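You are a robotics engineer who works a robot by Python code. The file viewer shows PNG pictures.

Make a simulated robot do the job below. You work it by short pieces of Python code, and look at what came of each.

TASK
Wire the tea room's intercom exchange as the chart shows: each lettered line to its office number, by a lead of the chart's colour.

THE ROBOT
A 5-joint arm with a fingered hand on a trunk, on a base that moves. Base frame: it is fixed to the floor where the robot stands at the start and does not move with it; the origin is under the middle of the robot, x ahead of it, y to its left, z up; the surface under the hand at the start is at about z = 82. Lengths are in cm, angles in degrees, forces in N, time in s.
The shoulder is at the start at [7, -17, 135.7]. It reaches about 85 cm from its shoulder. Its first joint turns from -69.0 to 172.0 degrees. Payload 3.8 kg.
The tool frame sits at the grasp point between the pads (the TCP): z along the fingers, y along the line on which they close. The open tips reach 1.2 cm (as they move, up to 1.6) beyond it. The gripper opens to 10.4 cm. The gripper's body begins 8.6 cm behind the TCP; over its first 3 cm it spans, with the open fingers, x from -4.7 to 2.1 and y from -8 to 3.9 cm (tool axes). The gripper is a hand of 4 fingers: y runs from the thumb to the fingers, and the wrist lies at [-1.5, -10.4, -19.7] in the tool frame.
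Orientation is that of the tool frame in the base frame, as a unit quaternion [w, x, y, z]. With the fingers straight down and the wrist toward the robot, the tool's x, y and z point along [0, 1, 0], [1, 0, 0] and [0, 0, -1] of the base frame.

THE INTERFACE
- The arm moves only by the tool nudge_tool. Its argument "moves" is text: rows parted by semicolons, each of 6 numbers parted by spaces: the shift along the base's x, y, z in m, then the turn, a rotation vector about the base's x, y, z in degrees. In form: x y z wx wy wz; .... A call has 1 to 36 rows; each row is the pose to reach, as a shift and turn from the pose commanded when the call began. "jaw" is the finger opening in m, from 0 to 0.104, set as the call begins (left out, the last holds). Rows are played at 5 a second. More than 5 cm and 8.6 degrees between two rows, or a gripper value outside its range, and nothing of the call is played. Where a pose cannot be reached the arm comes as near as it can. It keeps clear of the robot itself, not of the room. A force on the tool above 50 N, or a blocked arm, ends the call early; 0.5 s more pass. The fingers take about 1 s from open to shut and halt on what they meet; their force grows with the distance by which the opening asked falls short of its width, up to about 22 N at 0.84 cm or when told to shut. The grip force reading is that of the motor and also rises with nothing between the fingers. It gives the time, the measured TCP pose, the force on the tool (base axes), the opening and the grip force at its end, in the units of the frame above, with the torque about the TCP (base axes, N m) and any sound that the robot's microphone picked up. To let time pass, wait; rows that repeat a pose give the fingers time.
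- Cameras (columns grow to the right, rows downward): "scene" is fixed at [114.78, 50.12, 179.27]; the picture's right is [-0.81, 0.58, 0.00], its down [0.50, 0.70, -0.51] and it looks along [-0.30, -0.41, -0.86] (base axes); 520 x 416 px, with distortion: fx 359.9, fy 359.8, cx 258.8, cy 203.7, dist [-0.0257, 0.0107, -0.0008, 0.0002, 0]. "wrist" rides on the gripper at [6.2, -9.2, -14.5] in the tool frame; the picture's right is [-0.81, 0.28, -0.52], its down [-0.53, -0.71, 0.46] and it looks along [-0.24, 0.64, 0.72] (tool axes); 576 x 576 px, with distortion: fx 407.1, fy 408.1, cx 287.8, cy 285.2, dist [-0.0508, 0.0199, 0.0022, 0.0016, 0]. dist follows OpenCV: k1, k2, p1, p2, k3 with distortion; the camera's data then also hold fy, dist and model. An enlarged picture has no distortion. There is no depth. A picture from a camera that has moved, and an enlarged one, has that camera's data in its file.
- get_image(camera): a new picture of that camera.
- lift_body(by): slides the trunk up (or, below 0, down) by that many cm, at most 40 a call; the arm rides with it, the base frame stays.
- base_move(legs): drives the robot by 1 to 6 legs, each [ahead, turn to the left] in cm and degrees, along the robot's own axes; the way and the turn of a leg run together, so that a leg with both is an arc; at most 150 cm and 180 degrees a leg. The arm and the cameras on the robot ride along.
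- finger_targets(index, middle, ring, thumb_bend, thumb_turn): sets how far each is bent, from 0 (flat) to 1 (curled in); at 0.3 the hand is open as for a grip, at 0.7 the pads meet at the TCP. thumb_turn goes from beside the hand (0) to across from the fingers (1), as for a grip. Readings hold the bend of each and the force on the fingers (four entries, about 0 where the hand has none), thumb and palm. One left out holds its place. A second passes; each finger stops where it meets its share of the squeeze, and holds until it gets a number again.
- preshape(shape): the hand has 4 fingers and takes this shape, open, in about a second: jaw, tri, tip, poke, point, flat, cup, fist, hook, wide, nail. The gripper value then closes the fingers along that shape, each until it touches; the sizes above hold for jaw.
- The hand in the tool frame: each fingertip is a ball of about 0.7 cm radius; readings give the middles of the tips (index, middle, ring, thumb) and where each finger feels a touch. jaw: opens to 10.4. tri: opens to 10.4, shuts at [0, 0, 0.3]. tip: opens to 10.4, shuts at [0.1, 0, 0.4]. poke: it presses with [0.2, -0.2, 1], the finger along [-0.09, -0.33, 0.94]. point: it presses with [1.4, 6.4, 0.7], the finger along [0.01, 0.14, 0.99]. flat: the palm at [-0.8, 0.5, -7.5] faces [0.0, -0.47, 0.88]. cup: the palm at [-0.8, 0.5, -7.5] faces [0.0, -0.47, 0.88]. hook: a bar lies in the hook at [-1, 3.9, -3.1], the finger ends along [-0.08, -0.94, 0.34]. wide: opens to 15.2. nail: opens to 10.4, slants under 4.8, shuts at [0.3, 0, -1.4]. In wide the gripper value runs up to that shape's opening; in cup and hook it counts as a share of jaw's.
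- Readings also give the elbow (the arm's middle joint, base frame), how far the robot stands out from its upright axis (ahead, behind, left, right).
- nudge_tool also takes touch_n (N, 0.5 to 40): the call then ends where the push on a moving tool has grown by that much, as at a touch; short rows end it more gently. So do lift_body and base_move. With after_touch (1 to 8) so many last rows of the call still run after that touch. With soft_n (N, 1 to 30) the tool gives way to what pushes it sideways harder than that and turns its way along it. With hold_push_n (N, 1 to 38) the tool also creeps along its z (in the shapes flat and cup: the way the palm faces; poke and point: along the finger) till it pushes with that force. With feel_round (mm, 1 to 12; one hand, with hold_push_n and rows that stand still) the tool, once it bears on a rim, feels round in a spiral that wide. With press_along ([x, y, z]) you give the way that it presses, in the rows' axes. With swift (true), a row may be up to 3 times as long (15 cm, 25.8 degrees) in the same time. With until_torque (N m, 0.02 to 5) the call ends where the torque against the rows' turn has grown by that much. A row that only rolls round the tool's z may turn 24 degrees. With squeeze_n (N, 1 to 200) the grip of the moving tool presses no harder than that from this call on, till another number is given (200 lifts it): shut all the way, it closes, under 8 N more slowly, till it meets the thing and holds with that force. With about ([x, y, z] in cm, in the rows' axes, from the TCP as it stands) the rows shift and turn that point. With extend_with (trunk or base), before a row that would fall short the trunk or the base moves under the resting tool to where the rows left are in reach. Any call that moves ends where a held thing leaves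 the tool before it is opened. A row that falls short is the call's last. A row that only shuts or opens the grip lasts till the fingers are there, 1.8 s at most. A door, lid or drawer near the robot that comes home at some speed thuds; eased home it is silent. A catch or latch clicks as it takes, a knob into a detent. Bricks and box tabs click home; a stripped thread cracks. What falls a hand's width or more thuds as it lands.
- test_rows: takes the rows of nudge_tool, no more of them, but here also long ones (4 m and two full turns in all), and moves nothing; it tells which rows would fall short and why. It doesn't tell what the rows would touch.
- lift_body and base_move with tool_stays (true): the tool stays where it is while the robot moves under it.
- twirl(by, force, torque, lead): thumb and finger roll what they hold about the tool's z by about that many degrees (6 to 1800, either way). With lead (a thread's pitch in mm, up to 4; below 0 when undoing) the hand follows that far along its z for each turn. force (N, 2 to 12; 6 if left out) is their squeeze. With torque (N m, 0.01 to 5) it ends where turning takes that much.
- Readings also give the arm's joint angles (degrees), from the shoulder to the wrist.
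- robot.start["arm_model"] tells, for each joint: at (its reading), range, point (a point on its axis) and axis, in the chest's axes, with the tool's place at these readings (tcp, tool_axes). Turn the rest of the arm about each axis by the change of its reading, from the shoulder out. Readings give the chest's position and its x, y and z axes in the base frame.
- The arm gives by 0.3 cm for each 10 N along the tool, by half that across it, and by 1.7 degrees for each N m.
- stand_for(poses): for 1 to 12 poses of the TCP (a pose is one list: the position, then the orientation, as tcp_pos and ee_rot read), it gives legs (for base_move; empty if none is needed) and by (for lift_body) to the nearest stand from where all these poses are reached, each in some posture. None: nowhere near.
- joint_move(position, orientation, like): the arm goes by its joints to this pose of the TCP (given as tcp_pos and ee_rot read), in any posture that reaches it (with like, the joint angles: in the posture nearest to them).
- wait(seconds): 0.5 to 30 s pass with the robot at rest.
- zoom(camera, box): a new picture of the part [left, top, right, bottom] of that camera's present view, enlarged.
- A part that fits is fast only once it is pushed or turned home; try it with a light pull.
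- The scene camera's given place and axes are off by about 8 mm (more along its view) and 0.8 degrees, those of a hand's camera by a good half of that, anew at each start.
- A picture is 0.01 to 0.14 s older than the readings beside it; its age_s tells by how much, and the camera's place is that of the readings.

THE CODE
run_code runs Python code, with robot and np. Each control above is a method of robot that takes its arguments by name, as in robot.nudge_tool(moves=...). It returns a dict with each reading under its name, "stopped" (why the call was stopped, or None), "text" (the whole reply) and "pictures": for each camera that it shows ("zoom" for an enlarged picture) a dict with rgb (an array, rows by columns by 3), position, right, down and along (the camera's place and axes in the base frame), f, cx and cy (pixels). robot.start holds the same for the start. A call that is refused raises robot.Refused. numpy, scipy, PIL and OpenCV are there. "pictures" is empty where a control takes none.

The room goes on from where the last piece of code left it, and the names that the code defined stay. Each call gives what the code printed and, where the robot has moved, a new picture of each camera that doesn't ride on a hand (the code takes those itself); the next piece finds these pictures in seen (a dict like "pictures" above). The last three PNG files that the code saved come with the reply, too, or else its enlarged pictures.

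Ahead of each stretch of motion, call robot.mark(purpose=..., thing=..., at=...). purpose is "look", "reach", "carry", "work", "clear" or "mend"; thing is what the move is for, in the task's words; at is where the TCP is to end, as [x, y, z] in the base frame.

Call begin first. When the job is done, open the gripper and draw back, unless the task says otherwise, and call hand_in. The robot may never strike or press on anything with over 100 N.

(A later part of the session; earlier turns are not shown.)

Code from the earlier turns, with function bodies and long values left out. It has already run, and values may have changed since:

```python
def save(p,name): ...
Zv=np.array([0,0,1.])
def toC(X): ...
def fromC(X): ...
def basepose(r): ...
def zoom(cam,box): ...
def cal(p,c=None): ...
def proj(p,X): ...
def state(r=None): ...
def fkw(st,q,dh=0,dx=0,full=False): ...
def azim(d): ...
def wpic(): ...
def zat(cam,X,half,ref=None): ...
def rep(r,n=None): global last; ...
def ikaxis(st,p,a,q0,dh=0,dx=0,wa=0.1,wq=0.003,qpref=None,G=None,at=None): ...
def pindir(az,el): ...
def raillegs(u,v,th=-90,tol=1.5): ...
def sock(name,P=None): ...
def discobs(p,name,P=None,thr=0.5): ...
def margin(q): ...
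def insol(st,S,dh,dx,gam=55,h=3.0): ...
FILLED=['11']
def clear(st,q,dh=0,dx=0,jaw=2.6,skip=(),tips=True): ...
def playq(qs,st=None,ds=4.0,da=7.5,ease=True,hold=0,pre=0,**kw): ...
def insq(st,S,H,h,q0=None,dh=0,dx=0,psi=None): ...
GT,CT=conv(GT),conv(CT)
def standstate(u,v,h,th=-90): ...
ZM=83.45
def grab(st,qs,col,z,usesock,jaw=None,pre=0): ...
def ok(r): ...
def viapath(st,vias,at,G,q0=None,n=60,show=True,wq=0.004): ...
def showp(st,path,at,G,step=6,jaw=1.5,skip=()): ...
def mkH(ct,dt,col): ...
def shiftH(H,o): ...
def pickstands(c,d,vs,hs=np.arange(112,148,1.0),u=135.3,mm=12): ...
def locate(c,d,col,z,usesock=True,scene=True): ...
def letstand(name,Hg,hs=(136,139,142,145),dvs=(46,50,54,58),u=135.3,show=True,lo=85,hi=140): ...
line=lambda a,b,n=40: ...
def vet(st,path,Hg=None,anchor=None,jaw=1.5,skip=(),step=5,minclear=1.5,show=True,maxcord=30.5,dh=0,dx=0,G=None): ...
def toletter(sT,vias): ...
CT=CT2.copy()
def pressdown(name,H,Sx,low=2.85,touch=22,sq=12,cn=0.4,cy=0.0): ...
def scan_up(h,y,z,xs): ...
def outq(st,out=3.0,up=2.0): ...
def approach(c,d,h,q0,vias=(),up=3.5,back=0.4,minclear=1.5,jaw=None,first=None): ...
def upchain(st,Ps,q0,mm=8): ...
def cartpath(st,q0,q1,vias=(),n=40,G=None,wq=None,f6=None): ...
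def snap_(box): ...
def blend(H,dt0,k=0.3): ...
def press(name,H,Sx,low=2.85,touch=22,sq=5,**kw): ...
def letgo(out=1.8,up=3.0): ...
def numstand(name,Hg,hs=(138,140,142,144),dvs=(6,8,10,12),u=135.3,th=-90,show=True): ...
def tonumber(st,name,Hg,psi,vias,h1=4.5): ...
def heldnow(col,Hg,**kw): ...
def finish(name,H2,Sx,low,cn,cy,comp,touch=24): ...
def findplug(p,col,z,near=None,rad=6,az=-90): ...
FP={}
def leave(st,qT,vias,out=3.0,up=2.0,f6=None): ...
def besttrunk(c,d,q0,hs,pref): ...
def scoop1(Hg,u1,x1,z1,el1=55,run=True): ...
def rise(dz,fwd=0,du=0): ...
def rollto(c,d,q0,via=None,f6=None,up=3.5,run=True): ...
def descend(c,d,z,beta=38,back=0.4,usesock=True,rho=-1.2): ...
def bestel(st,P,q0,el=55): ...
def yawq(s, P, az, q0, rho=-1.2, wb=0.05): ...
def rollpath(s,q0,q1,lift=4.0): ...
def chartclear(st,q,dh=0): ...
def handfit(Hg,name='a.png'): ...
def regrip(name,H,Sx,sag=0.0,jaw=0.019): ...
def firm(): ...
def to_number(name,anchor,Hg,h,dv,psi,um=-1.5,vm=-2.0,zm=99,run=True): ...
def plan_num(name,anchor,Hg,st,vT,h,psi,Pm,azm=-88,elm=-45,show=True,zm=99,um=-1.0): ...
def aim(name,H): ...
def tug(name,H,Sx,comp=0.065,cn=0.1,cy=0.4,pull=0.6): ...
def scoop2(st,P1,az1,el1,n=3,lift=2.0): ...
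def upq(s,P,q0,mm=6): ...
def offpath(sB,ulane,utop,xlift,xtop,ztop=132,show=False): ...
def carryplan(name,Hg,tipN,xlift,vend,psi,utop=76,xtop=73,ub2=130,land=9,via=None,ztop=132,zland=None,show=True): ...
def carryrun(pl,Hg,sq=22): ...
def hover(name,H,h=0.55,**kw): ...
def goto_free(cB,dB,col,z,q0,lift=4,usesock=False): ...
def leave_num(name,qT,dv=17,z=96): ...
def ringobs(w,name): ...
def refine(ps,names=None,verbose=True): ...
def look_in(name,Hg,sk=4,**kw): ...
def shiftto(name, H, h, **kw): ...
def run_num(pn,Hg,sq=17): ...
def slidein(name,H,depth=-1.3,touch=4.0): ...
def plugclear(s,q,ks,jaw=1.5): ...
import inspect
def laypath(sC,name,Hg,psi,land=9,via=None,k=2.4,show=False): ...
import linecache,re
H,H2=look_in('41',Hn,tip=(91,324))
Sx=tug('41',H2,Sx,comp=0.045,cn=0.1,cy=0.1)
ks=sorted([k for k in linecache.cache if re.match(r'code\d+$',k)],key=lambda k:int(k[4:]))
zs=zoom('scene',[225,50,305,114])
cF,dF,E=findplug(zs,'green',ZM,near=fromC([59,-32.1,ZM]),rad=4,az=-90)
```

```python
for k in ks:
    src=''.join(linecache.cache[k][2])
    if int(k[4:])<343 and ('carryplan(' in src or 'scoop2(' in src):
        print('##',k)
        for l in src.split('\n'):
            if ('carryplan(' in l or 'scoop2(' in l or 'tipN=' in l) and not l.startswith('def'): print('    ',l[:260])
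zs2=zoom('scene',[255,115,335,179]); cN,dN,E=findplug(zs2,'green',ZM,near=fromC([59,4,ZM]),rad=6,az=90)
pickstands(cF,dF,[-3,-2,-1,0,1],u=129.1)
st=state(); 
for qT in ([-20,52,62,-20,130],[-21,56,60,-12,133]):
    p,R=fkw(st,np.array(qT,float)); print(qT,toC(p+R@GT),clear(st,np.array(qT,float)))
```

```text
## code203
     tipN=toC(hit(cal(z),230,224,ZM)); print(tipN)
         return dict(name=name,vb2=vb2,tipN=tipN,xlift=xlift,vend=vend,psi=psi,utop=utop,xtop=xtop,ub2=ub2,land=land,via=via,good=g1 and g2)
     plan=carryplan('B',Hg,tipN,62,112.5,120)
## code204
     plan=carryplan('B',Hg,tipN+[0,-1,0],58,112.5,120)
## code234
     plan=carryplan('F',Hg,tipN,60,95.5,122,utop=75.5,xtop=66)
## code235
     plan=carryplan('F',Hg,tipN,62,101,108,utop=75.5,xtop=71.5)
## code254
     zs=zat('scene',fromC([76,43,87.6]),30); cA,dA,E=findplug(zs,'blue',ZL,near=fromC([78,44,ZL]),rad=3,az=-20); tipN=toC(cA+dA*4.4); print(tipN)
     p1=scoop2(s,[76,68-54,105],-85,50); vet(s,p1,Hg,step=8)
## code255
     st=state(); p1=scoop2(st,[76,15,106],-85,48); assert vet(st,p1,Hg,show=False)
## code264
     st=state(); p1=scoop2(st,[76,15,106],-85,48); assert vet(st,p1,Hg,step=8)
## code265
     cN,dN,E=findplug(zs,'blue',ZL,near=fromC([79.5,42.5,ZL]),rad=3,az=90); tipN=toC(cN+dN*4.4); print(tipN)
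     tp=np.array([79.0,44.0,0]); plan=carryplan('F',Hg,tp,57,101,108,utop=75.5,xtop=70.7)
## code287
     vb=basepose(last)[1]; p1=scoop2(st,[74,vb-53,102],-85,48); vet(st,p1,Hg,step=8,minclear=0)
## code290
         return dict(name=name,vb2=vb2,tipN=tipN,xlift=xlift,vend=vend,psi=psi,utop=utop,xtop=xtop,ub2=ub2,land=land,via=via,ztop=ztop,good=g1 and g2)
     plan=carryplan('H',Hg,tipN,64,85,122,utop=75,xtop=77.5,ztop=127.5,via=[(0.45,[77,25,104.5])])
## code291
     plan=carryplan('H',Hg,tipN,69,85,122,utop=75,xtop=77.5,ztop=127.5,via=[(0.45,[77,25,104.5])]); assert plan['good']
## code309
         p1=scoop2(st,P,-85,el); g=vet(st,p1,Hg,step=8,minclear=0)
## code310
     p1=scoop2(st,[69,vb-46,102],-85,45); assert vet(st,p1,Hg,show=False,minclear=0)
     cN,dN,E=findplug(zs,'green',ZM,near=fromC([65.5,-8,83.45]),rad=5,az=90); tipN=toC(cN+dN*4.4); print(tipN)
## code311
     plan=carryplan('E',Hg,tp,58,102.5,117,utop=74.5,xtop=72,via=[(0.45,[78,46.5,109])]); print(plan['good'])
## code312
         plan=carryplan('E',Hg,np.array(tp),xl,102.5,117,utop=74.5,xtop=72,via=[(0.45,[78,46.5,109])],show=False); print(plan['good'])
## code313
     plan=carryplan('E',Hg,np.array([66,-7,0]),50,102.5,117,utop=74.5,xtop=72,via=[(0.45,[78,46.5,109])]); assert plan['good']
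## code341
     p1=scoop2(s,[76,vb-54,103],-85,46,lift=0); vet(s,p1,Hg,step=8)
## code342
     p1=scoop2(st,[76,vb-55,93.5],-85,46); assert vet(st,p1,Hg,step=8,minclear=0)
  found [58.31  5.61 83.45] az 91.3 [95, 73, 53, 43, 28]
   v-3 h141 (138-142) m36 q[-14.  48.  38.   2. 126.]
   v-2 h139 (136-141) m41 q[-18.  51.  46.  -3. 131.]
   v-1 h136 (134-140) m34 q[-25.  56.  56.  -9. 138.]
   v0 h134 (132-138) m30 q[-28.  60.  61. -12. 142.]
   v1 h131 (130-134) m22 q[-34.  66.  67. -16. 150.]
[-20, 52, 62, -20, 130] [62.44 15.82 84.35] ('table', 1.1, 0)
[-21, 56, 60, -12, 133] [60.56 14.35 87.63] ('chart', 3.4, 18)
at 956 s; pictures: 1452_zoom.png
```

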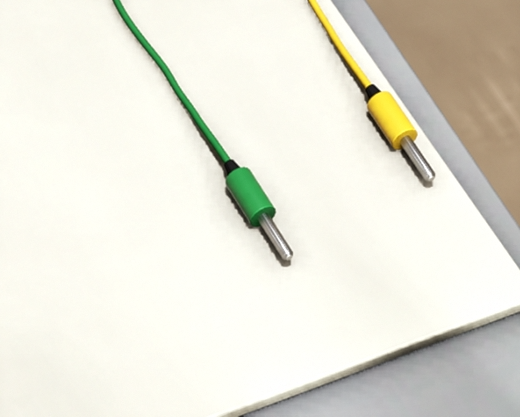

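```python
st=state()
qT,ep,ea=ikaxis(st,fromC([68,18,94]),pindir(-88,-8),np.array([-22,54,75,-30,130.]),wa=0.03,wq=0.01); print(qT.round(),ea,clear(st,qT),chartclear(st,qT))
Sc=toC(sock('41')); path=leave(st,qT,[(0.45,[Sc[0],Sc[1]-11,96])],3.5,1.2,f6=lambda a:a**1.3); vet(st,path,jaw=2.6,skip=('41',),step=4)
print([chartclear(st,q)[0] for q in path[::4]])
```

```text
[-44.  73. 101. -60. 149.] 8.48019631233674 ('chart', 8.9, 16) (np.float64(8.9), np.int64(16))
    [-45.  63. 113. -88.  79.] [72.7 31.7 93. ] az-67 el-76 ('panel', 4.9, 6) m 21 
    [-46.  68. 114. -86.  88.] [72.2 29.2 94.2] az-76 el-69 ('panel', 6.0, 6) m 20 
    [-48.  72. 115. -84.  95.] [71.9 27.  95.2] az-78 el-64 ('panel', 6.9, 6) m 18 
    [-50.  76. 115. -81. 103.] [71.5 25.1 95.8] az-78 el-59 ('panel', 7.4, 6) m 16 
    [-51.  79. 114. -78. 111.] [71.1 23.4 96. ] az-79 el-53 ('panel', 7.7, 6) m 15 
    [-52.  81. 112. -74. 119.] [70.5 21.8 96. ] az-80 el-46 ('panel', 8.2, 6) m 14 
    [-51.  81. 110. -71. 127.] [70.  20.7 95.7] az-81 el-39 ('panel', 8.6, 6) m 15 
    [-50.  80. 107. -67. 135.] [69.3 19.4 95.4] az-84 el-31 ('panel', 9.3, 6) m 16 
    [-47.  77. 104. -64. 142.] [68.6 18.6 94.8] az-88 el-23 ('chart', 9.2, 16) m 19 
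    [-44.  73. 101. -60. 149.] [68. 18. 94.] az-93 el-15 ('chart', 8.9, 16) m 22 
  vet {'cl': 3.8, 'cord': 0.0, 'tip': 99.0, 'dq': 2.5, 'm': 14.4} OK
[np.float64(13.3), np.float64(13.9), np.float64(13.1), np.float64(12.5), np.float64(12.0), np.float64(11.6), np.float64(11.2), np.float64(10.4), np.float64(9.7), np.float64(9.1)]
at 956 s; pictures: none, as the robot has not moved
```

```python
qT,ep,ea=ikaxis(st,fromC([66,16.5,91.5]),pindir(-88,-10),np.array([-22,54,75,-30,130.]),wa=0.03,wq=0.01); print(qT.round(),ea,clear(st,qT),chartclear(st,qT))
path=leave(st,qT,[(0.42,[Sc[0],Sc[1]-11,95])],3.5,1.2,f6=lambda a:a**1.3); g=vet(st,path,jaw=2.6,skip=('41',),step=8); assert g
robot.mark(purpose='clear',thing='plug in office 41',at=[round(float(x),1) for x in fkw(st,path[-1])[0]])
k=next(i for i,q in enumerate(path) if np.linalg.norm(fkw(st,q)[0]-st['p'])>7)
r=playq(path[:k+1],st,pre=2,jaw=0.026,squeeze_n=8,touch_n=9,ease=False,ds=1.5); assert not r['stopped']
rest=path[k+1:]
save(zat('scene',fromC([75,38,95]),50),'a.png'); save(wpic(),'b.png')
```

```text
[-38.  68.  90. -45. 142.] 2.2189870971502987 ('chart', 7.3, 16) (np.float64(7.3), np.int64(16))
    [-47.  69. 114. -84.  88.] [72.1 28.5 94.1] az-74 el-68 ('panel', 5.9, 6) m 19 
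    [-50.  77. 113. -75. 103.] [71.3 24.  95. ] az-72 el-58 ('panel', 6.7, 6) m 16 
    [-51.  81. 107. -64. 118.] [69.8 20.5 94.5] az-72 el-45 ('panel', 7.6, 6) m 15 
    [-45.  75.  99. -54. 131.] [67.9 18.  93.3] az-79 el-28 ('chart', 8.6, 16) m 21 
    [-38.  68.  90. -45. 142.] [66.  16.5 91.5] az-88 el-12 ('chart', 7.3, 16) m 28 
  vet {'cl': 3.9, 'cord': 0.0, 'tip': 99.0, 'dq': 2.6, 'm': 14.5} OK
[8] t=960.7 stop=None tcpC=[72.84 28.06 94.86] F=[0.4, 0.9, -0.7] M=[-0.02, -0.01, 0.0] w=2.63 g=0.0 q=[-46.7  69.  114.5 -84.5  88.5] base=[129.1  50.  -90.4 138.5]
   ['finger forces: [0.0, 0.0, 0.0, 0.0, 0.0, 0.0]']
   miss [ 0.2  -0.08  0.24] [-0.06  0.11  0.2 ]
at 961 s; pictures: scene, a.png, b.png
```

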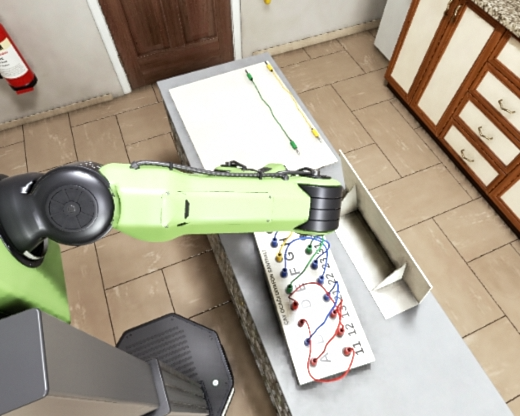

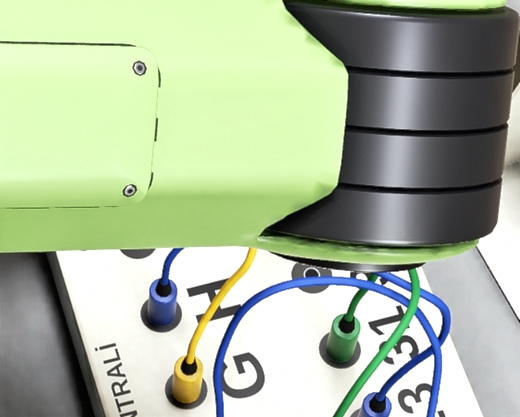

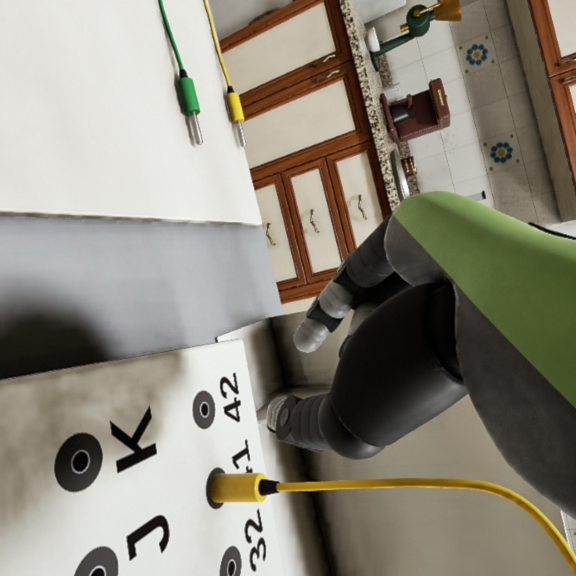

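```python
robot.mark(purpose='reach',thing='green lead for line K',at=[round(float(x),1) for x in cF])
r=playq(rest,state()); assert not r['stopped']
legs=raillegs(129.2,-1.7); print(legs); r=robot.base_move(legs=legs); rep(r); assert not r['stopped']
h,q=besttrunk(cF,dF,[-20,52,48,-4,132],np.arange(134.5,141),138.5)
approach(cF,dF,h,q)
c3,d3=locate(cF,dF,'green',ZM,usesock=False); save(wpic(),'b.png')
st,qs,e=descend(c3,d3,ZM,usesock=False,rho=-0.8)
```

```text
[10] t=963.2 stop=None tcpC=[66.23 16.64 92.03] F=[-0.8, -0.1, 0.3] M=[-0.02, 0.01, -0.02] w=2.63 g=0.1 q=[-37.1  66.7  89.7 -45.4 140.4] base=[129.1  50.  -90.4 138.5]
   ['finger forces: [0.0, 0.0, 0.0, 0.1, 0.0, 0.0]']
   miss [-0.05 -0.09 -0.31] [ 0.02 -0.04 -0.23]
[[51.7, 0]]
[None] t=966.4 stop=None tcpC=[ 65.58 -35.29  92.09] F=[0.7, 0.2, -0.1] M=[-0.06, -0.01, 0.01] w=2.63 g=0.0 q=[-37.3  66.9  89.9 -45.5 140.6] base=[128.7  -2.3 -90.7 138.5]
   ['finger forces: [0.1, 0.0, 0.0, 0.0, 0.0, 0.0]']
  trunk 140.5 [-15.  49.  42.  -0. 126.] [ 0.4  0.5 -0.1] 40
  pre-pick [-25.  55.  55.  -6. 137.] [ 1.3  0.8 -0.4]
  vet {'cl': 1.6, 'cord': 0.0, 'tip': 99.0, 'dq': 1.0, 'm': 29.0} OK
[4] t=967.7 stop=None tcpC=[ 59.2  -31.54  85.62] F=[0.3, 0.3, -0.5] M=[-0.01, -0.02, 0.02] w=2.63 g=0.0 q=[-25.4  55.2  55.1  -6.4 136.3] base=[128.6  -2.4 -90.7 138.5]
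   ['finger forces: [0.0, 0.0, 0.1, 0.0, 0.0, 0.1]']
   miss [ 0.12 -0.14 -0.09] [0.06 0.   0.26]
[None] t=968.6 stop=None tcpC=[ 59.12 -31.58  87.57] F=[-0.2, -0.2, -0.3] M=[0.0, 0.01, 0.0] w=2.63 g=0.0 q=[-26.2  55.8  56.1  -7.2 137.2] base=[128.7  -2.5 -90.7 140.2]
   ['finger forces: [0.0, 0.0, 0.0, 0.0, 0.0, 0.0]']
  scores [82, 82, 82, 82, 82, 51, 39, 28, 23]
  fit: edges [array([28, 13, 13,  5])] cost 0.8 dims 
  moved by [-0.16  0.03  0.  ] -0.2 now [ 58.88 -32.08  83.45] -88.8
  from 3.29 side 0.12 [-16.  49.  42.   2. 125.] roll -1.0 yaw 2.9 pitch -0.5 ('table', 0.9, 13) margin 40
at 969 s; pictures: scene, a.png, b.png
```

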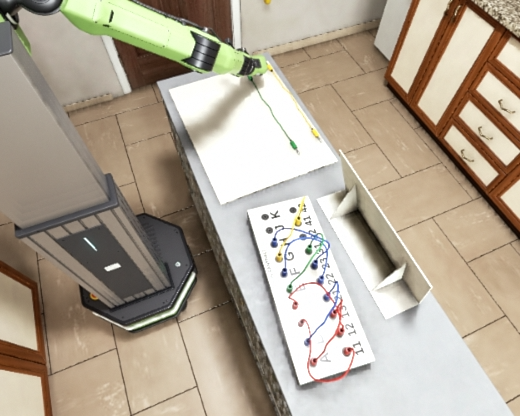

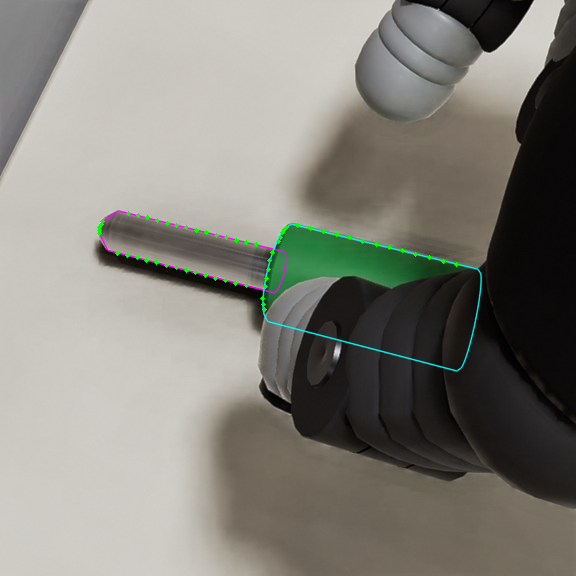

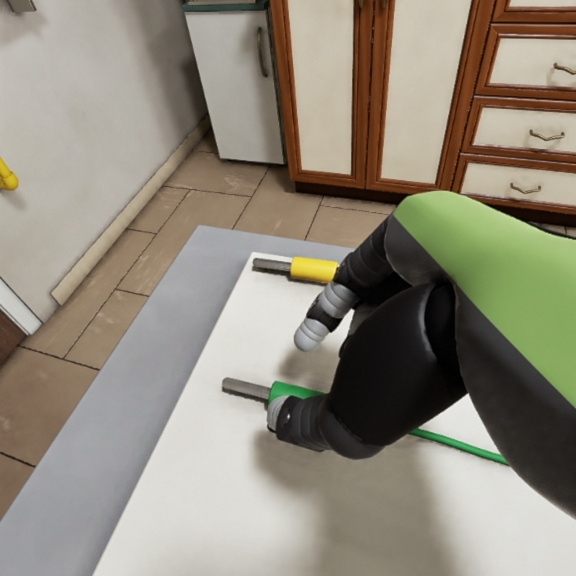

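```python
ct,dt=grab(st,qs,'green',ZM,False)
Hg=mkH(ct,dt,'green'); st=state(); vb=basepose(last)[1]
for P in ([67,vb-46,106],[70,vb-48,106],[70,vb-46,103]):
    p1=scoop2(st,P,-85,45); print(P); vet(st,p1,Hg,step=10,minclear=0)
```

```text
[17] t=972.2 stop=stopped in row 15: the force on the tool changed by as much as was asked; the commanded pose now lies on the row's line, as far along as the tool got tcpC=[ 59.03 -31.43  84.18] F=[0.3, -0.9, 1.1] M=[0.01, 0.06, 0.01] w=2.62 g=0.0 q=[-15.4  49.2  40.9   2.9 124.6] base=[128.7  -2.4 -90.7 140.1]
   ['finger forces: [1.3, 0.0, 0.0, 0.0, 0.1, 0.0]', 'touch: [[-0.42, 1.99, 1.08], -, -, -]', "stopped in row 15: the force on the tool changed by as much as was asked; the commanded pose now lies on the row's line, as far along as the tool got"]
[[0.03, 1.96, 0.46], [-0.85, -0.39, -4.65], [-2.45, -0.68, -5.61], [0.02, -2.18, 0.31]]
  grip point over the axis -0.03 rho -1.0
[5] t=973.6 stop=None tcpC=[ 59.02 -31.33  83.99] F=[-1.4, 0.6, 4.3] M=[-0.04, 0.01, -0.01] w=0.97 g=8.3 q=[-14.9  49.   40.1   3.3 124.1] base=[128.7  -2.4 -90.7 140.1]
   ['mean force: [-0.74, 0.52, 4.69]', 'finger forces: [9.5, 0.1, 0.2, 0.1, 9.9, 0.1]', 'touch: [[-0.02, 0.89, 0.64], -, -, [-0.07, -0.81, 0.52]]']
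   miss [ 0.02  0.05 -0.01] [ 0.04 -0.06  0.  ]
[[0.13, 1.15, 0.38], [-0.96, -0.49, -5.05], [-2.48, -0.74, -5.85], [0.12, -1.16, 0.36]] contacts outward [0.3  0.24]
  scores [84, 84, 84, 53, 43, 37, 35, 34, 30, 27]
  fit: edges [array([28, 14, 15,  5])] cost 1.7 dims 
  in hand [0.21 0.05 0.92] [0.79 0.02 0.61] angle 37.5 height 0.01 0.01
  depth -0.17
[67, np.float64(-48.38004388435016), 106]
    [-22.  54.  50.  -0. 134.] [ 59.2 -32.8  86.5] az-86 el3 ('table', 3.2, 0) m 38  tip-0.0
    [-24.  58.  54.  10. 150.] [ 61.8 -37.9  91.7] az-86 el17 ('table', 7.6, 13) m 22  tip6.4
    [-22.  61.  55.  23. 162.] [ 64.3 -42.8  98.4] az-85 el30 ('table', 12.9, 13) m 10  tip14.0
    [-12.  60.  50.  37. 164.] [ 67.  -48.4 106. ] az-80 el46 ('table', 19.0, 16) m 8  tip22.7
  vet {'cl': 0.3, 'cord': 0.0, 'tip': -3.3, 'dq': 1.7, 'm': 8.0} OK
[70, np.float64(-50.38004388435016), 106]
    [-22.  54.  51.  -1. 133.] [ 59.4 -32.8  86.3] az-86 el2 ('table', 3.1, 0) m 39  tip-0.2
    [-24.  57.  57.   7. 149.] [ 62.7 -38.2  91.1] az-86 el16 ('table', 7.1, 13) m 23  tip5.7
    [-23.  61.  59.  18. 163.] [ 65.9 -43.8  98. ] az-85 el29 ('table', 12.5, 13) m 9  tip13.6
    [-13.  59.  58.  32. 164.] [ 70.  -50.4 106. ] az-80 el46 ('table', 18.9, 16) m 8  tip22.7
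  vet {'cl': 0.3, 'cord': 0.0, 'tip': -3.3, 'dq': 1.7, 'm': 8.0} OK
[70, np.float64(-48.38004388435016), 103]
    [-22.  53.  50.  -1. 132.] [ 59.3 -32.5  86. ] az-87 el2 ('table', 2.8, 0) m 40  tip-0.6
    [-23.  56.  54.   9. 147.] [ 62.7 -37.5  90.1] az-86 el16 ('table', 6.1, 13) m 25  tip4.7
    [-22.  58.  56.  20. 159.] [ 65.9 -42.5  96. ] az-85 el29 ('table', 10.6, 13) m 13  tip11.6
    [-14.  57.  55.  33. 164.] [ 70.  -48.4 103. ] az-84 el45 ('table', 15.8, 16) m 8  tip19.6
  vet {'cl': 0.3, 'cord': 0.0, 'tip': -3.3, 'dq': 1.5, 'm': 8.0} OK
at 974 s; pictures: scene, b.png
```

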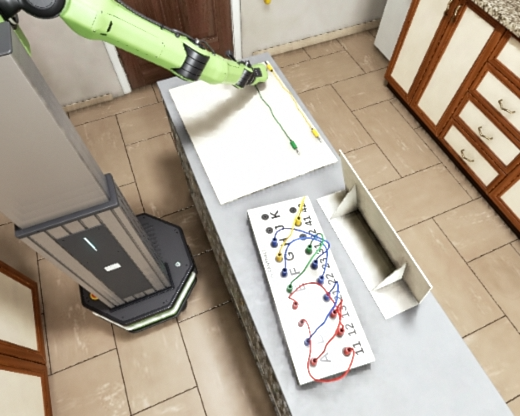

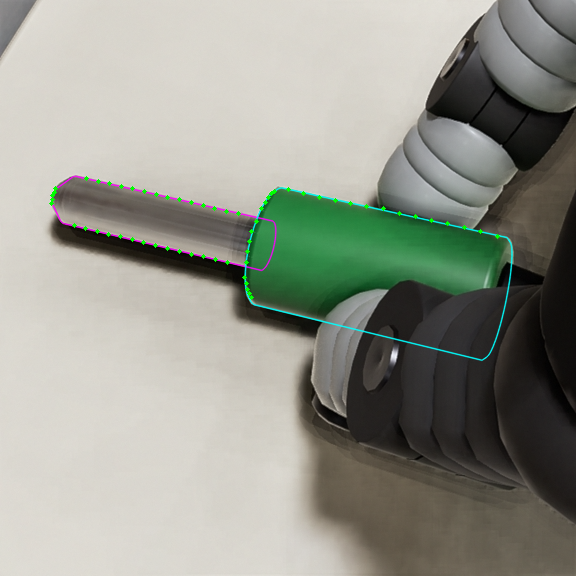

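```python
for u in (66,70,74):
    for az in (-65,-85,-105):
        print(u,az); pickstands(fromC([u,10,ZM]),pindir(az,0),[42,46,50,54,58],u=129.2)
Hs=mkH(np.array([0.25,-0.1,0.8]),np.array([0.76,0,0.65]),'green'); S=sock('32'); gam=49.5
for h in (139,141,143,145):
    for dv in (6,9,12,14):
        s=standstate(129.2,toC(S)[1]+dv,h)
        for x in insol(s,S,0,0,gam,4.4):
            if not -20<x[0]<35: continue
            qq=[insq(s,S,Hs,hh,psi=x[0]) for hh in (2.2,-1.3)]
            p,R=fkw(s,qq[1][0]); q2=ikaxis(s,S+Zv*3.2,-Zv,qq[1][0],wa=0.1,wq=0.0005,G=CT,at=R.T@(-Zv))[0]
            print(h,dv,x[0],round(min(margin(y[0]) for y in qq)),plugclear(s,q2,['41','31','H','K']),round(azim(toC(R[:,2]))))
```

```text
66 -65
   v42 h136 (135-136) m36 q[-30.  57.  59.   8. 126.]
   v46 h131 (131-131) m31 q[-35.  66.  69.   1. 135.]
   v50 h126 (126-126) m26 q[-38.  76.  75.  -4. 146.]
66 -85
   v46 h147 (133-147) m16 q[  7.  37.  18.  10. 106.]
   v50 h143 (139-145) m38 q[ -1.  41.  40.  -7. 112.]
66 -105
   v46 h132 (131-133) m22 q[-26.  57.  85. -50. 150.]
   v50 h132 (131-133) m32 q[-15.  52.  80. -51. 140.]
   v54 h132 (131-133) m41 q[ -5.  48.  74. -51. 131.]
   v58 h130 (129-131) m48 q[  3.  46.  70. -53. 124.]
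70 -65
   v42 h140 (139-141) m39 q[-27.  50.  60.   6. 118.]
   v46 h134 (134-135) m33 q[-33.  60.  73.  -4. 129.]
   v50 h128 (128-129) m28 q[-38.  72.  82. -11. 142.]
   v54 h123 (123-123) m19 q[-40.  83.  85. -14. 153.]
70 -85
   v50 h133 (126-137) m38 q[-24.  55.  82. -33. 134.]
   v54 h139 (136-142) m57 q[ -6.  42.  61. -24. 115.]
   v58 h141 (138-144) m43 q[  7.  37.  45. -18. 106.]
70 -105
   v46 h130 (129-130) m18 q[-30.  59.  96. -59. 154.]
   v50 h130 (129-131) m29 q[-19.  53.  91. -60. 143.]
   v54 h129 (128-130) m37 q[-10.  49.  87. -62. 135.]
   v58 h127 (126-128) m44 q[ -1.  47.  84. -64. 128.]
74 -65
   v42 h145 (143-146) m45 q[-21.  41.  54.   7. 108.]
   v46 h139 (137-141) m40 q[-26.  49.  70.  -5. 117.]
   v50 h130 (130-131) m31 q[-35.  66.  87. -17. 135.]
   v54 h124 (124-124) m23 q[-38.  79.  93. -22. 149.]
74 -85
   v50 h126 (126-130) m16 q[-39.  73. 102. -46. 156.]
   v54 h133 (131-135) m47 q[-16.  48.  85. -40. 125.]
   v58 h135 (133-137) m58 q[ -5.  41.  74. -38. 114.]
74 -105
   v46 h127 (127-128) m13 q[-34.  63. 108. -68. 159.]
   v50 h127 (127-128) m26 q[-22.  55. 103. -70. 146.]
   v54 h126 (125-127) m35 q[-12.  50.  99. -72. 137.]
   v58 h124 (123-125) m41 q[ -2.  47.  95. -74. 129.]
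139 6 28.0 2 {'41': (0.4, 3), '31': (1.9, 6), 'H': (3.1, 9), 'K': (4.8, 10)} 117
139 9 28.0 6 {'41': (0.5, 3), '31': (1.9, 6), 'H': (3.2, 9), 'K': (4.8, 10)} 116
139 12 24.0 15 {'41': (0.7, 3), '31': (2.0, 6), 'H': (3.4, 9), 'K': (4.5, 10)} 112
139 14 20.0 14 {'41': (0.9, 3), '31': (2.1, 6), 'H': (3.7, 9), 'K': (4.3, 10)} 108
141 6 22.0 9 {'41': (0.7, 3), '31': (2.0, 6), 'H': (3.5, 9), 'K': (4.5, 10)} 111
141 9 20.0 16 {'41': (0.9, 3), '31': (2.1, 6), 'H': (3.6, 9), 'K': (4.4, 10)} 109
141 12 16.0 15 {'41': (1.2, 3), '31': (2.2, 6), 'H': (4.0, 9), 'K': (4.2, 10)} 104
141 14 10.0 12 {'41': (1.6, 3), '31': (2.4, 6), 'H': (4.4, 9), 'K': (4.1, 10)} 98
143 6 16.0 17 {'41': (1.1, 3), '31': (2.2, 6), 'H': (3.9, 9), 'K': (4.2, 10)} 105
143 9 14.0 19 {'41': (1.3, 3), '31': (2.3, 6), 'H': (4.1, 9), 'K': (4.2, 10)} 102
143 12 8.0 15 {'41': (1.7, 2), '31': (2.4, 6), 'H': (4.6, 9), 'K': (4.2, 10)} 96
143 14 0.0 12 {'41': (2.0, 12), '31': (2.6, 6), 'H': (4.9, 7), 'K': (4.3, 10)} 89
145 6 10.0 22 {'41': (1.5, 3), '31': (2.3, 6), 'H': (4.3, 9), 'K': (4.1, 10)} 99
145 9 6.0 19 {'41': (1.8, 2), '31': (2.4, 6), 'H': (4.6, 8), 'K': (4.2, 10)} 95
145 12 0.0 15 {'41': (2.0, 12), '31': (2.6, 6), 'H': (4.9, 7), 'K': (4.3, 10)} 88
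145 14 -8.0 12 {'41': (1.9, 8), '31': (2.7, 0), 'H': (5.1, 7), 'K': (4.7, 10)} 81
at 974 s; pictures: none, as the robot has not moved
```

```python
st=state(); p1=scoop2(st,[70,vb-47,105],-85,45); assert vet(st,p1,Hg,show=False,minclear=0)
robot.mark(purpose='carry',thing='green lead, plug for line K',at=[round(float(x),1) for x in sock('K')+Zv*7])
r=playq(p1,st,ds=3.5,squeeze_n=20); ok(r); print(r['fingertips'])
H3=handfit(Hg,'b.png')
zs=zat('scene',fromC([63,-14,83.5]),40); save(zs,'a.png')
```

```text
vet {'cl': 0.3, 'cord': 0.0, 'tip': -3.3, 'dq': 1.6, 'm': 8.0} OK
[10] t=976.4 stop=None tcpC=[ 69.62 -48.77 105.2 ] F=[-0.6, -0.2, -0.7] M=[0.01, -0.03, -0.01] w=0.96 g=9.1 q=[-13.3  58.6  56.5  33.2 164.1] base=[128.7  -2.4 -90.7 140.1]
   ['finger forces: [8.8, 0.1, 0.1, 0.0, 8.7, 0.0]', 'touch: [[-0.01, 0.82, 0.39], -, -, [-0.01, -0.68, 0.35]]']
   miss [ 0.06 -0.05 -0.06] [ 0.3  -0.12  0.13]
[[0.13, 1.15, 0.38], [-0.77, -0.34, -5.86], [-2.58, -0.37, -6.62], [0.12, -1.16, 0.36]]
  in hand [0.15 0.04 1.  ] [ 0.78 -0.01  0.63] depth -0.07
at 976 s; pictures: scene, b.png, a.png
```

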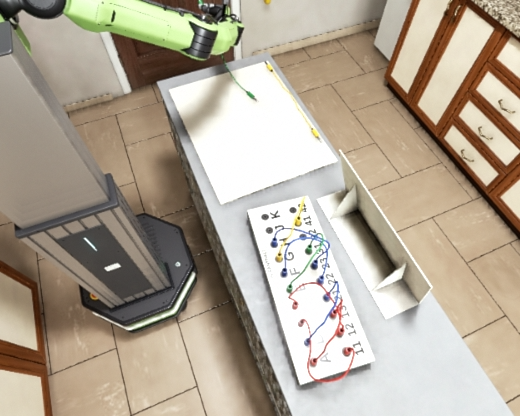

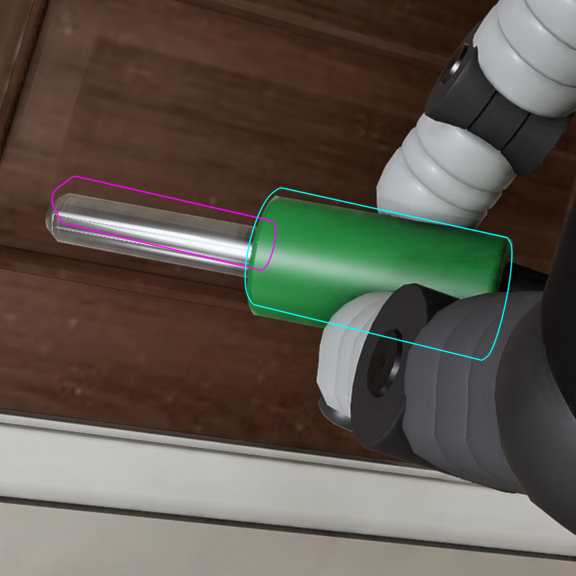

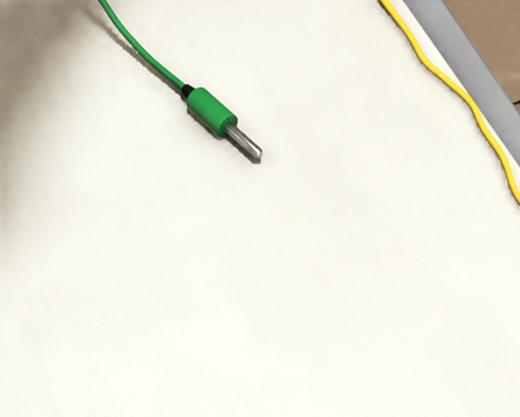

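```python
Hg=mkH((Hg['ct']+H3['ct'])/2,(Hg['dt']+H3['dt'])/2,'green')
cN,dN,E=findplug(zs,'green',ZM,near=fromC([63,-22,ZM]),rad=7,az=90); tipN=toC(cN+dN*4.4); print(tipN)
letstand('K',Hg,hs=(140,),dvs=(44,47,50),u=129.2)
HH=4.5
for xl in (52,58):
    plan=carryplan('K',Hg,np.array([64.5,tipN[1],0]),xl,76,120,utop=69,xtop=72,ub2=129.3,ztop=127.5,via=[(0.45,[74.5,21,104])],show=(xl==58)); print(plan['good'],plan['vb2'])
```

```text
found [ 62.62 -22.5   83.45] az 105.9 [90, 89, 57, 26, 19]
[ 61.41 -18.26  83.45]
   (140, 73.2, 126.0, 40, 0.0, ('H', 2.6, 9), array([-20.,  45.,  88., -11., -15.]))
   (140, 76.2, 118.0, 50, 0.0, ('H', 2.9, 9), array([-13.,  40.,  85., -18., -19.]))
   (140, 79.2, 114.0, 54, 0.0, ('panel', 3.0, 1), array([ -6.,  36.,  81., -22., -22.]))
fold [('table', 17.8), ('table', 17.8), ('table', 17.8), ('chart', 14.1)]
  vet {'cl': 14.0, 'cord': 0.0, 'tip': 22.4, 'dq': 2.6, 'm': 7.9} OK
  vet {'cl': 6.0, 'cord': 0.0, 'tip': 2.2, 'dq': 4.2, 'm': 18.6} OK
  cord to the landed plug [37. 30. 29. 29. 29. 29. 29. 29. 29. 28.]
True 33.73506465133953
fold [('table', 17.8), ('table', 17.8), ('table', 17.8), ('chart', 9.6)]
   up [ 64.5 -12.2 113.1] [  5.  56.  42.  39. 164.] 60
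   up [ 64.5 -15.5 119.3] [ 20.  52.  33.  48. 164.] 74
   up [ 64.7 -18.3 125.3] [ 32.  49.  27.  51. 160.] 84
   up [ 65.2 -20.6 126.9] [ 36.  48.  27.  48. 156.] 85
   up [ 67.  -26.7 127.5] [ 43.  42.  27.  38. 147.] 83
   up [ 69.  -32.3 127.5] [ 49.  37.  27.  25. 138.] 76
  vet {'cl': 9.8, 'cord': 0.0, 'tip': 22.5, 'dq': 2.1, 'm': 7.9} OK
    [ 43.  38.  23.  34. 130.] [ 70.3   6.6 120.1] az-74 el70 ('chart', 12.9, 20) m 21  tip37.7
    [ 23.  43.  38.  32. 134.] [ 71.3  12.9 113.1] az-65 el61 ('chart', 7.6, 18) m 36  tip30.5
    [ 14.  47.  52.  20. 122.] [ 71.8  14.4 111.2] az-54 el43 ('chart', 8.1, 18) m 50  tip27.7
    [  6.  51.  64.   9. 107.] [ 72.5  16.2 109.1] az-49 el23 ('chart', 8.9, 16) m 62  tip24.1
    [-1. 55. 74. -2. 91.] [ 73.3  18.4 106.7] az-46 el2 ('chart', 10.6, 16) m 65  tip20.1
    [ -7.  56.  82. -12.  73.] [ 74.5  20.7 104.2] az-44 el-19 ('chart', 12.7, 13) m 59  tip15.7
    [-10.  56.  89. -20.  52.] [ 75.5  23.1 101.9] az-41 el-40 ('panel', 13.3, 6) m 55  tip11.9
    [-13.  54.  93. -25.  30.] [76.8 25.5 99.5] az-36 el-59 ('41', 11.0, 6) m 51  tip8.4
    [-16.  51.  96. -27.   7.] [78.1 27.8 97.4] az-30 el-78 ('41', 9.0, 6) m 48  tip5.8
    [-16.  46.  93. -24. -12.] [78.9 29.1 94. ] az-111 el-90 ('H', 6.0, 8) m 50  tip2.2
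  vet {'cl': 6.0, 'cord': 0.0, 'tip': 2.2, 'dq': 4.2, 'm': 18.6} OK
  cord to the landed plug [37. 30. 29. 29. 29. 29. 29. 29. 29. 28.]
True 39.73506465133953
at 976 s; pictures: none, as the robot has not moved
```

```python
plan=carryplan('K',Hg,np.array([62.3,tipN[1]-0.5,0]),50,76,119,utop=69,xtop=72,ub2=129.3,ztop=127.5,via=[(0.45,[74.5,21,104])],show=True); print(plan['good'],plan['vb2'])
print(raillegs(129.3,76))
```

```text
fold [('table', 17.8), ('table', 17.8), ('table', 17.8), ('chart', 15.8)]
   up [ 62.3 -17.1 113.1] [  5.  58.  35.  48. 164.] 60
   up [ 62.3 -18.  119.3] [ 15.  57.  27.  59. 164.] 72
   up [ 62.5 -18.8 125.3] [ 20.  59.  27.  62. 164.] 77
   up [ 63.3 -22.5 126.9] [ 27.  55.  27.  58. 164.] 83
   up [ 66.  -32.  127.5] [ 39.  45.  27.  44. 152.] 85
   up [ 69.  -40.8 127.5] [ 49.  37.  27.  25. 138.] 76
  vet {'cl': 15.3, 'cord': 0.0, 'tip': 22.1, 'dq': 2.4, 'm': 7.9} OK
    [ 43.  38.  23.  34. 130.] [ 70.3   6.6 120.1] az-74 el70 ('chart', 12.9, 20) m 21  tip37.7
    [ 23.  43.  38.  32. 134.] [ 71.3  12.9 113.1] az-65 el61 ('chart', 7.6, 18) m 36  tip30.5
    [ 14.  47.  52.  20. 122.] [ 71.8  14.4 111.2] az-54 el43 ('chart', 8.1, 18) m 50  tip27.7
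    [  6.  51.  64.   9. 107.] [ 72.5  16.2 109.1] az-49 el23 ('chart', 8.9, 16) m 62  tip24.1
    [-1. 55. 74. -2. 91.] [ 73.3  18.4 106.7] az-46 el2 ('chart', 10.6, 16) m 65  tip20.1
    [ -7.  56.  82. -12.  73.] [ 74.5  20.7 104.2] az-44 el-19 ('chart', 12.7, 13) m 59  tip15.7
    [-10.  56.  89. -20.  52.] [ 75.5  23.1 101.9] az-41 el-40 ('panel', 13.3, 6) m 55  tip11.9
    [-13.  54.  93. -25.  30.] [76.8 25.5 99.5] az-36 el-59 ('41', 11.0, 6) m 51  tip8.4
    [-16.  51.  96. -27.   7.] [78.1 27.8 97.4] az-30 el-78 ('41', 9.0, 6) m 48  tip5.8
    [-16.  46.  93. -24. -12.] [78.9 29.1 94. ] az-139 el-90 ('H', 6.0, 8) m 50  tip2.2
  vet {'cl': 6.0, 'cord': 0.0, 'tip': 2.2, 'dq': 4.2, 'm': 18.6} OK
  cord to the landed plug [37. 30. 29. 29. 29. 29. 29. 29. 29. 28.]
True 31.235064651339524
[[-78.4, 0.6]]
at 976 s; pictures: none, as the robot has not moved
```

```python
for xl in (56,59):
    try:
        plan=carryplan('K',Hg,np.array([62.6,tipN[1]-0.5,0]),xl,76,119,utop=69,xtop=72,ub2=129.3,ztop=127.5,via=[(0.45,[74.5,21,104])],show=False); print(xl,plan['good'],plan['vb2'])
        st=state(); ub,vb,th,hb=basepose(last); sB=standstate(ub,plan['vb2'],hb,th); sB['q']=st['q']; offpath(sB,62.6,69,xl,72,127.5,show=True)
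    except AssertionError as e: print(xl,'assert',e)
```

```text
fold [('table', 17.8), ('table', 17.8), ('table', 17.8), ('chart', 11.7)]
  vet {'cl': 11.7, 'cord': 0.0, 'tip': 22.3, 'dq': 2.7, 'm': 7.9} OK
  vet {'cl': 6.0, 'cord': 0.0, 'tip': 2.2, 'dq': 4.2, 'm': 18.6} OK
  cord to the landed plug [37. 30. 29. 29. 29. 29. 29. 29. 29. 28.]
56 True 37.23506465133953
   up [ 62.6 -13.8 113.1] [  7.  56.  38.  41. 164.] 60
   up [ 62.6 -16.5 119.3] [ 21.  53.  28.  51. 164.] 74
   up [ 62.8 -18.8 125.3] [ 29.  52.  27.  52. 163.] 82
   up [ 63.6 -21.5 126.9] [ 34.  50.  27.  49. 159.] 84
   up [ 66.1 -28.4 127.5] [ 42.  43.  27.  38. 148.] 82
   up [ 69.  -34.8 127.5] [ 49.  37.  27.  25. 138.] 76
fold [('table', 17.8), ('table', 17.8), ('table', 17.8), ('chart', 9.3)]
  vet {'cl': 9.4, 'cord': 0.0, 'tip': 22.3, 'dq': 2.2, 'm': 7.9} OK
  vet {'cl': 6.0, 'cord': 0.0, 'tip': 2.2, 'dq': 4.2, 'm': 18.6} OK
  cord to the landed plug [37. 30. 29. 29. 29. 29. 29. 29. 29. 28.]
59 True 40.23506465133953
   up [ 62.6 -12.2 113.1] [  8.  55.  40.  37. 164.] 60
   up [ 62.6 -15.8 119.3] [ 24.  51.  28.  46. 162.] 74
   up [ 62.8 -18.8 125.3] [ 33.  50.  27.  46. 158.] 81
   up [ 63.6 -21.  126.9] [ 37.  48.  27.  43. 155.] 83
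   up [ 66.1 -26.6 127.5] [ 44.  42.  27.  35. 146.] 81
   up [ 69.  -31.8 127.5] [ 49.  37.  27.  25. 138.] 76
at 976 s; pictures: none, as the robot has not moved
```

```python
plan=carryplan('K',Hg,np.array([62.6,tipN[1]-0.5,0]),55.5,76,119,utop=69,xtop=72,ub2=129.3,ztop=127.5,via=[(0.45,[74.5,21,104])],show=False); assert plan['good']
carryrun(plan,Hg,sq=20)
H,H2=look_in('K',Hg)
```

```text
fold [('table', 17.8), ('table', 17.8), ('table', 17.8), ('chart', 12.1)]
  vet {'cl': 12.1, 'cord': 0.0, 'tip': 22.3, 'dq': 2.7, 'm': 7.9} OK
  vet {'cl': 6.0, 'cord': 0.0, 'tip': 2.2, 'dq': 4.2, 'm': 18.6} OK
  cord to the landed plug [37. 30. 29. 29. 29. 29. 29. 29. 29. 28.]
[None] t=979.3 stop=None tcpC=[ 70.33  -9.7  105.13] F=[0.1, 0.2, -0.5] M=[0.01, -0.01, -0.01] w=1.01 g=9.3 q=[-13.4  58.6  56.5  33.2 164.1] base=[129.1  36.9 -90.4 140.2]
   ['finger forces: [8.7, 0.2, 0.1, 0.0, 8.6, 0.1]', 'touch: [[0.02, 0.67, 0.46], -, -, [0.02, -0.73, 0.36]]']
[19] t=983.5 stop=None tcpC=[ 68.79 -34.27 127.46] F=[-0.9, -0.5, -0.1] M=[0.0, 0.03, -0.03] w=1.0 g=9.2 q=[ 48.5  37.9  28.2  23.7 139.1] base=[129.   36.9 -90.4 140.2]
   ['finger forces: [8.7, 0.0, 0.0, 0.0, 8.6, 0.0]', 'touch: [[0.12, 0.82, 0.42], -, -, [0.16, -0.72, 0.36]]']
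[None] t=986.2 stop=None tcpC=[ 69.56   4.03 127.41] F=[0.0, 0.0, 0.3] M=[0.03, 0.0, -0.01] w=1.0 g=8.3 q=[ 48.4  38.   28.3  23.6 139.2] base=[129.1  75.8 -89.8 140.1]
   ['finger forces: [8.7, 0.0, 0.0, 0.0, 8.7, 0.0]', 'touch: [[0.15, 0.68, 0.39], -, -, [0.09, -0.7, 0.45]]']
  vet {'cl': 5.9, 'cord': 0.0, 'tip': 2.2, 'dq': 4.2, 'm': 19.4} OK
[28] t=992.7 stop=None tcpC=[79.57 29.79 94.35] F=[0.3, -0.8, 0.4] M=[-0.02, 0.0, 0.02] w=0.98 g=9.0 q=[-17.4  46.6  93.7 -22.8 -11.7] base=[129.2  76.  -89.8 140. ]
   ['finger forces: [8.6, 0.0, 0.1, 0.1, 8.8, 0.0]', 'touch: [[0.05, 0.65, 0.39], -, -, [-0.01, -0.74, 0.4]]']
[[0.06, 1.1, 0.37], [-0.77, -0.34, -5.86], [-2.58, -0.37, -6.62], [0.12, -1.28, 0.33]]
  sockets ['K'] rings [] noise [-0.    0.14 -0.22  0.02 -0.   -0.  ] max res 0.003
  scores [74, 74, 74, 74, 74, 45, 42, 38, 34, 27]
  fit: edges [array([22, 17, 15,  5])] cost 3.9 dims 
  in hand [ 0.18 -0.1   0.84] [0.82 0.02 0.58] angle 35.3
  tip - socket [0.26 0.38 2.09] [ 0.05  0.02 -1.  ]
    -0.35 67 18 [0.31 0.49 2.14] [ 0.04  0.01 -1.  ] [ 0.23 -0.16  0.68]
    0 67 17 [0.31 0.49 2.14] [ 0.04  0.01 -1.  ] [ 0.23 -0.16  0.68]
    0.35 77 9 [0.23 0.34 2.06] [ 0.05  0.03 -1.  ] [ 0.16 -0.03  0.91]
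  tip - socket [0.23 0.34 2.06] [ 0.05  0.03 -1.  ] [ 0.16 -0.03  0.91] [0.82 0.01 0.58]
at 993 s; pictures: scene, a.png, b.png, c.png
```

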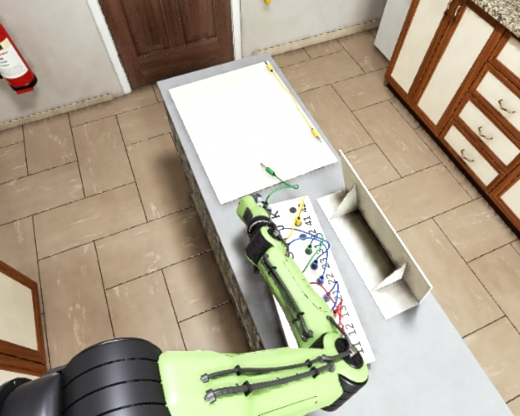

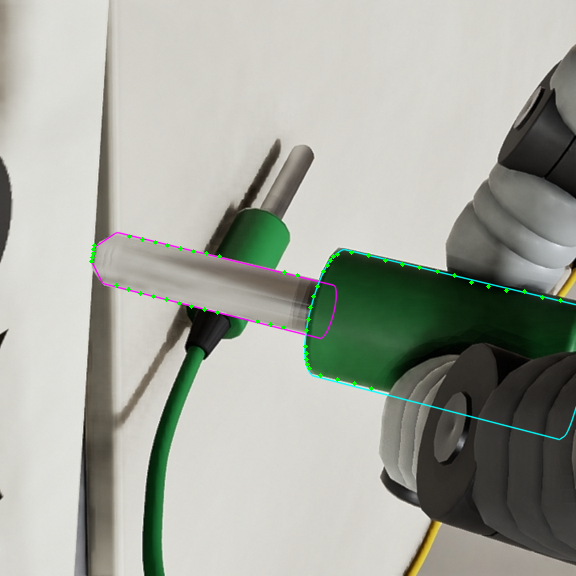

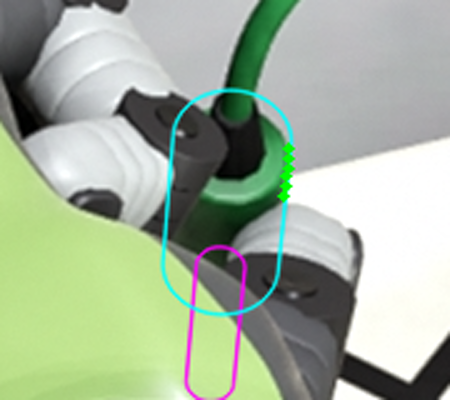

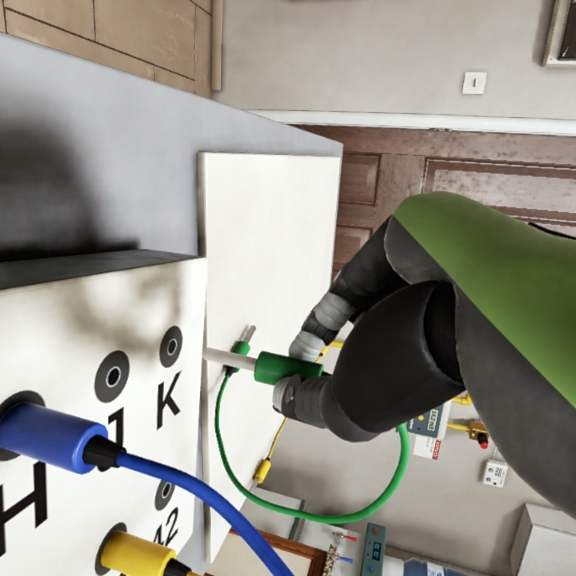

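```python
w=wpic(); pc=cal(w)
for k in ('K','J','42','H','41'): print(k,proj(pc,sock(k))[0].round(1))
save(zoom('wrist',[70,300,220,450]),'a.png')
```

```text
K [165.3 346.7]
J [103.9 377.5]
42 [160.2 491.3]
H [  3.  428.3]
41 [103.6 551.5]
at 993 s; pictures: a.png
```

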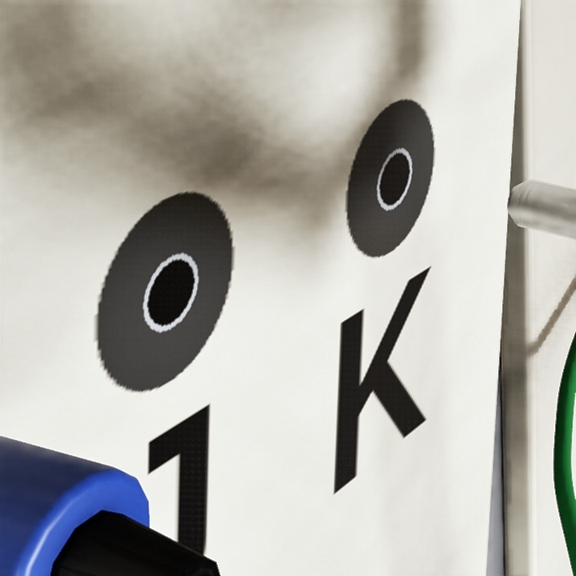

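```python
for k in ('K','J','42'):
    m=discobs(w,k); print(k, None if not m else (round(m['q'],3),m['s'].round(2)))
    m=ringobs(w,k); print('   ring', None if not m else (round(m['score'],2)))
```

```text
K (np.float64(0.017), array([ 0.29, -0.04, -0.01]))
   ring 0.46
J (np.float64(0.143), array([ 0.5 , -0.63,  0.36]))
   ring None
42 (np.float64(0.513), array([-0.17, -0.81,  0.69]))
   ring None
at 993 s; pictures: 1488_zoom.png, 1489_zoom.png, 1490_zoom.png
```

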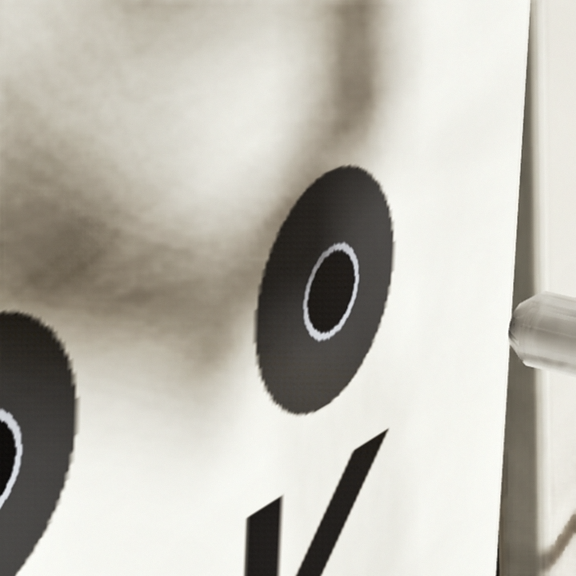

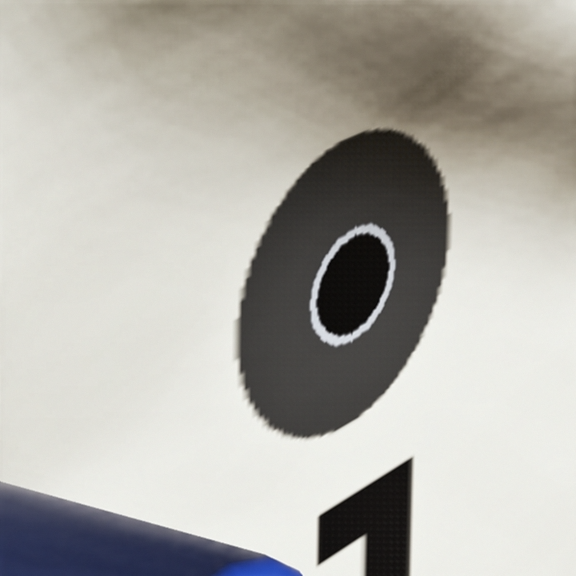

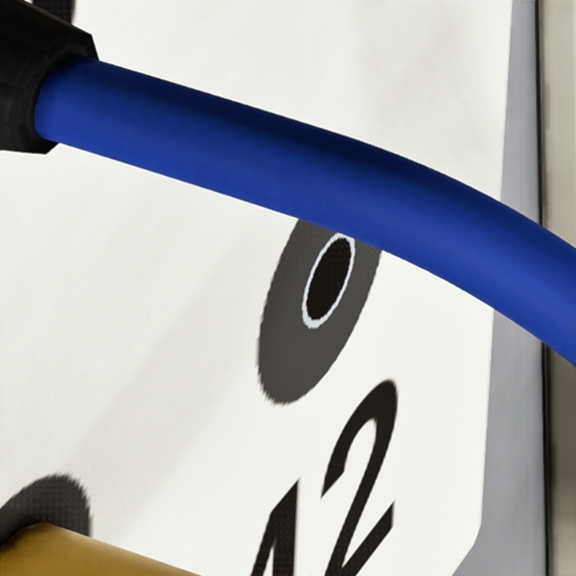

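```python
src=inspect.getsource(ringobs).replace('R_=0.45*ppc','R_=0.75*ppc'); exec(src)
H,H2=look_in('K',Hg)
```

```text
sockets ['K'] rings ['42'] noise [ 0.05  0.24 -0.17 -0.02 -0.24 -0.15] max res 0.034
  scores [74, 74, 74, 74, 74, 46, 43, 39, 34, 28]
  fit: edges [array([22, 17, 15,  5])] cost 4.0 dims 
  in hand [ 0.18 -0.09  0.84] [0.82 0.01 0.58] angle 35.3
  tip - socket [0.31 0.5  2.14] [ 0.06  0.02 -1.  ]
    -0.35 61 16 [0.34 0.56 2.17] [ 0.04  0.02 -1.  ] [ 0.22 -0.12  0.73]
    0 61 16 [0.34 0.56 2.17] [ 0.04  0.02 -1.  ] [ 0.22 -0.12  0.73]
    0.35 78 5 [0.27 0.43 2.1 ] [ 0.06  0.03 -1.  ] [ 0.15 -0.02  0.95]
  tip - socket [0.27 0.43 2.1 ] [ 0.06  0.03 -1.  ] [ 0.15 -0.02  0.95] [0.82 0.01 0.57]
at 993 s; pictures: a.png, b.png, c.png
```

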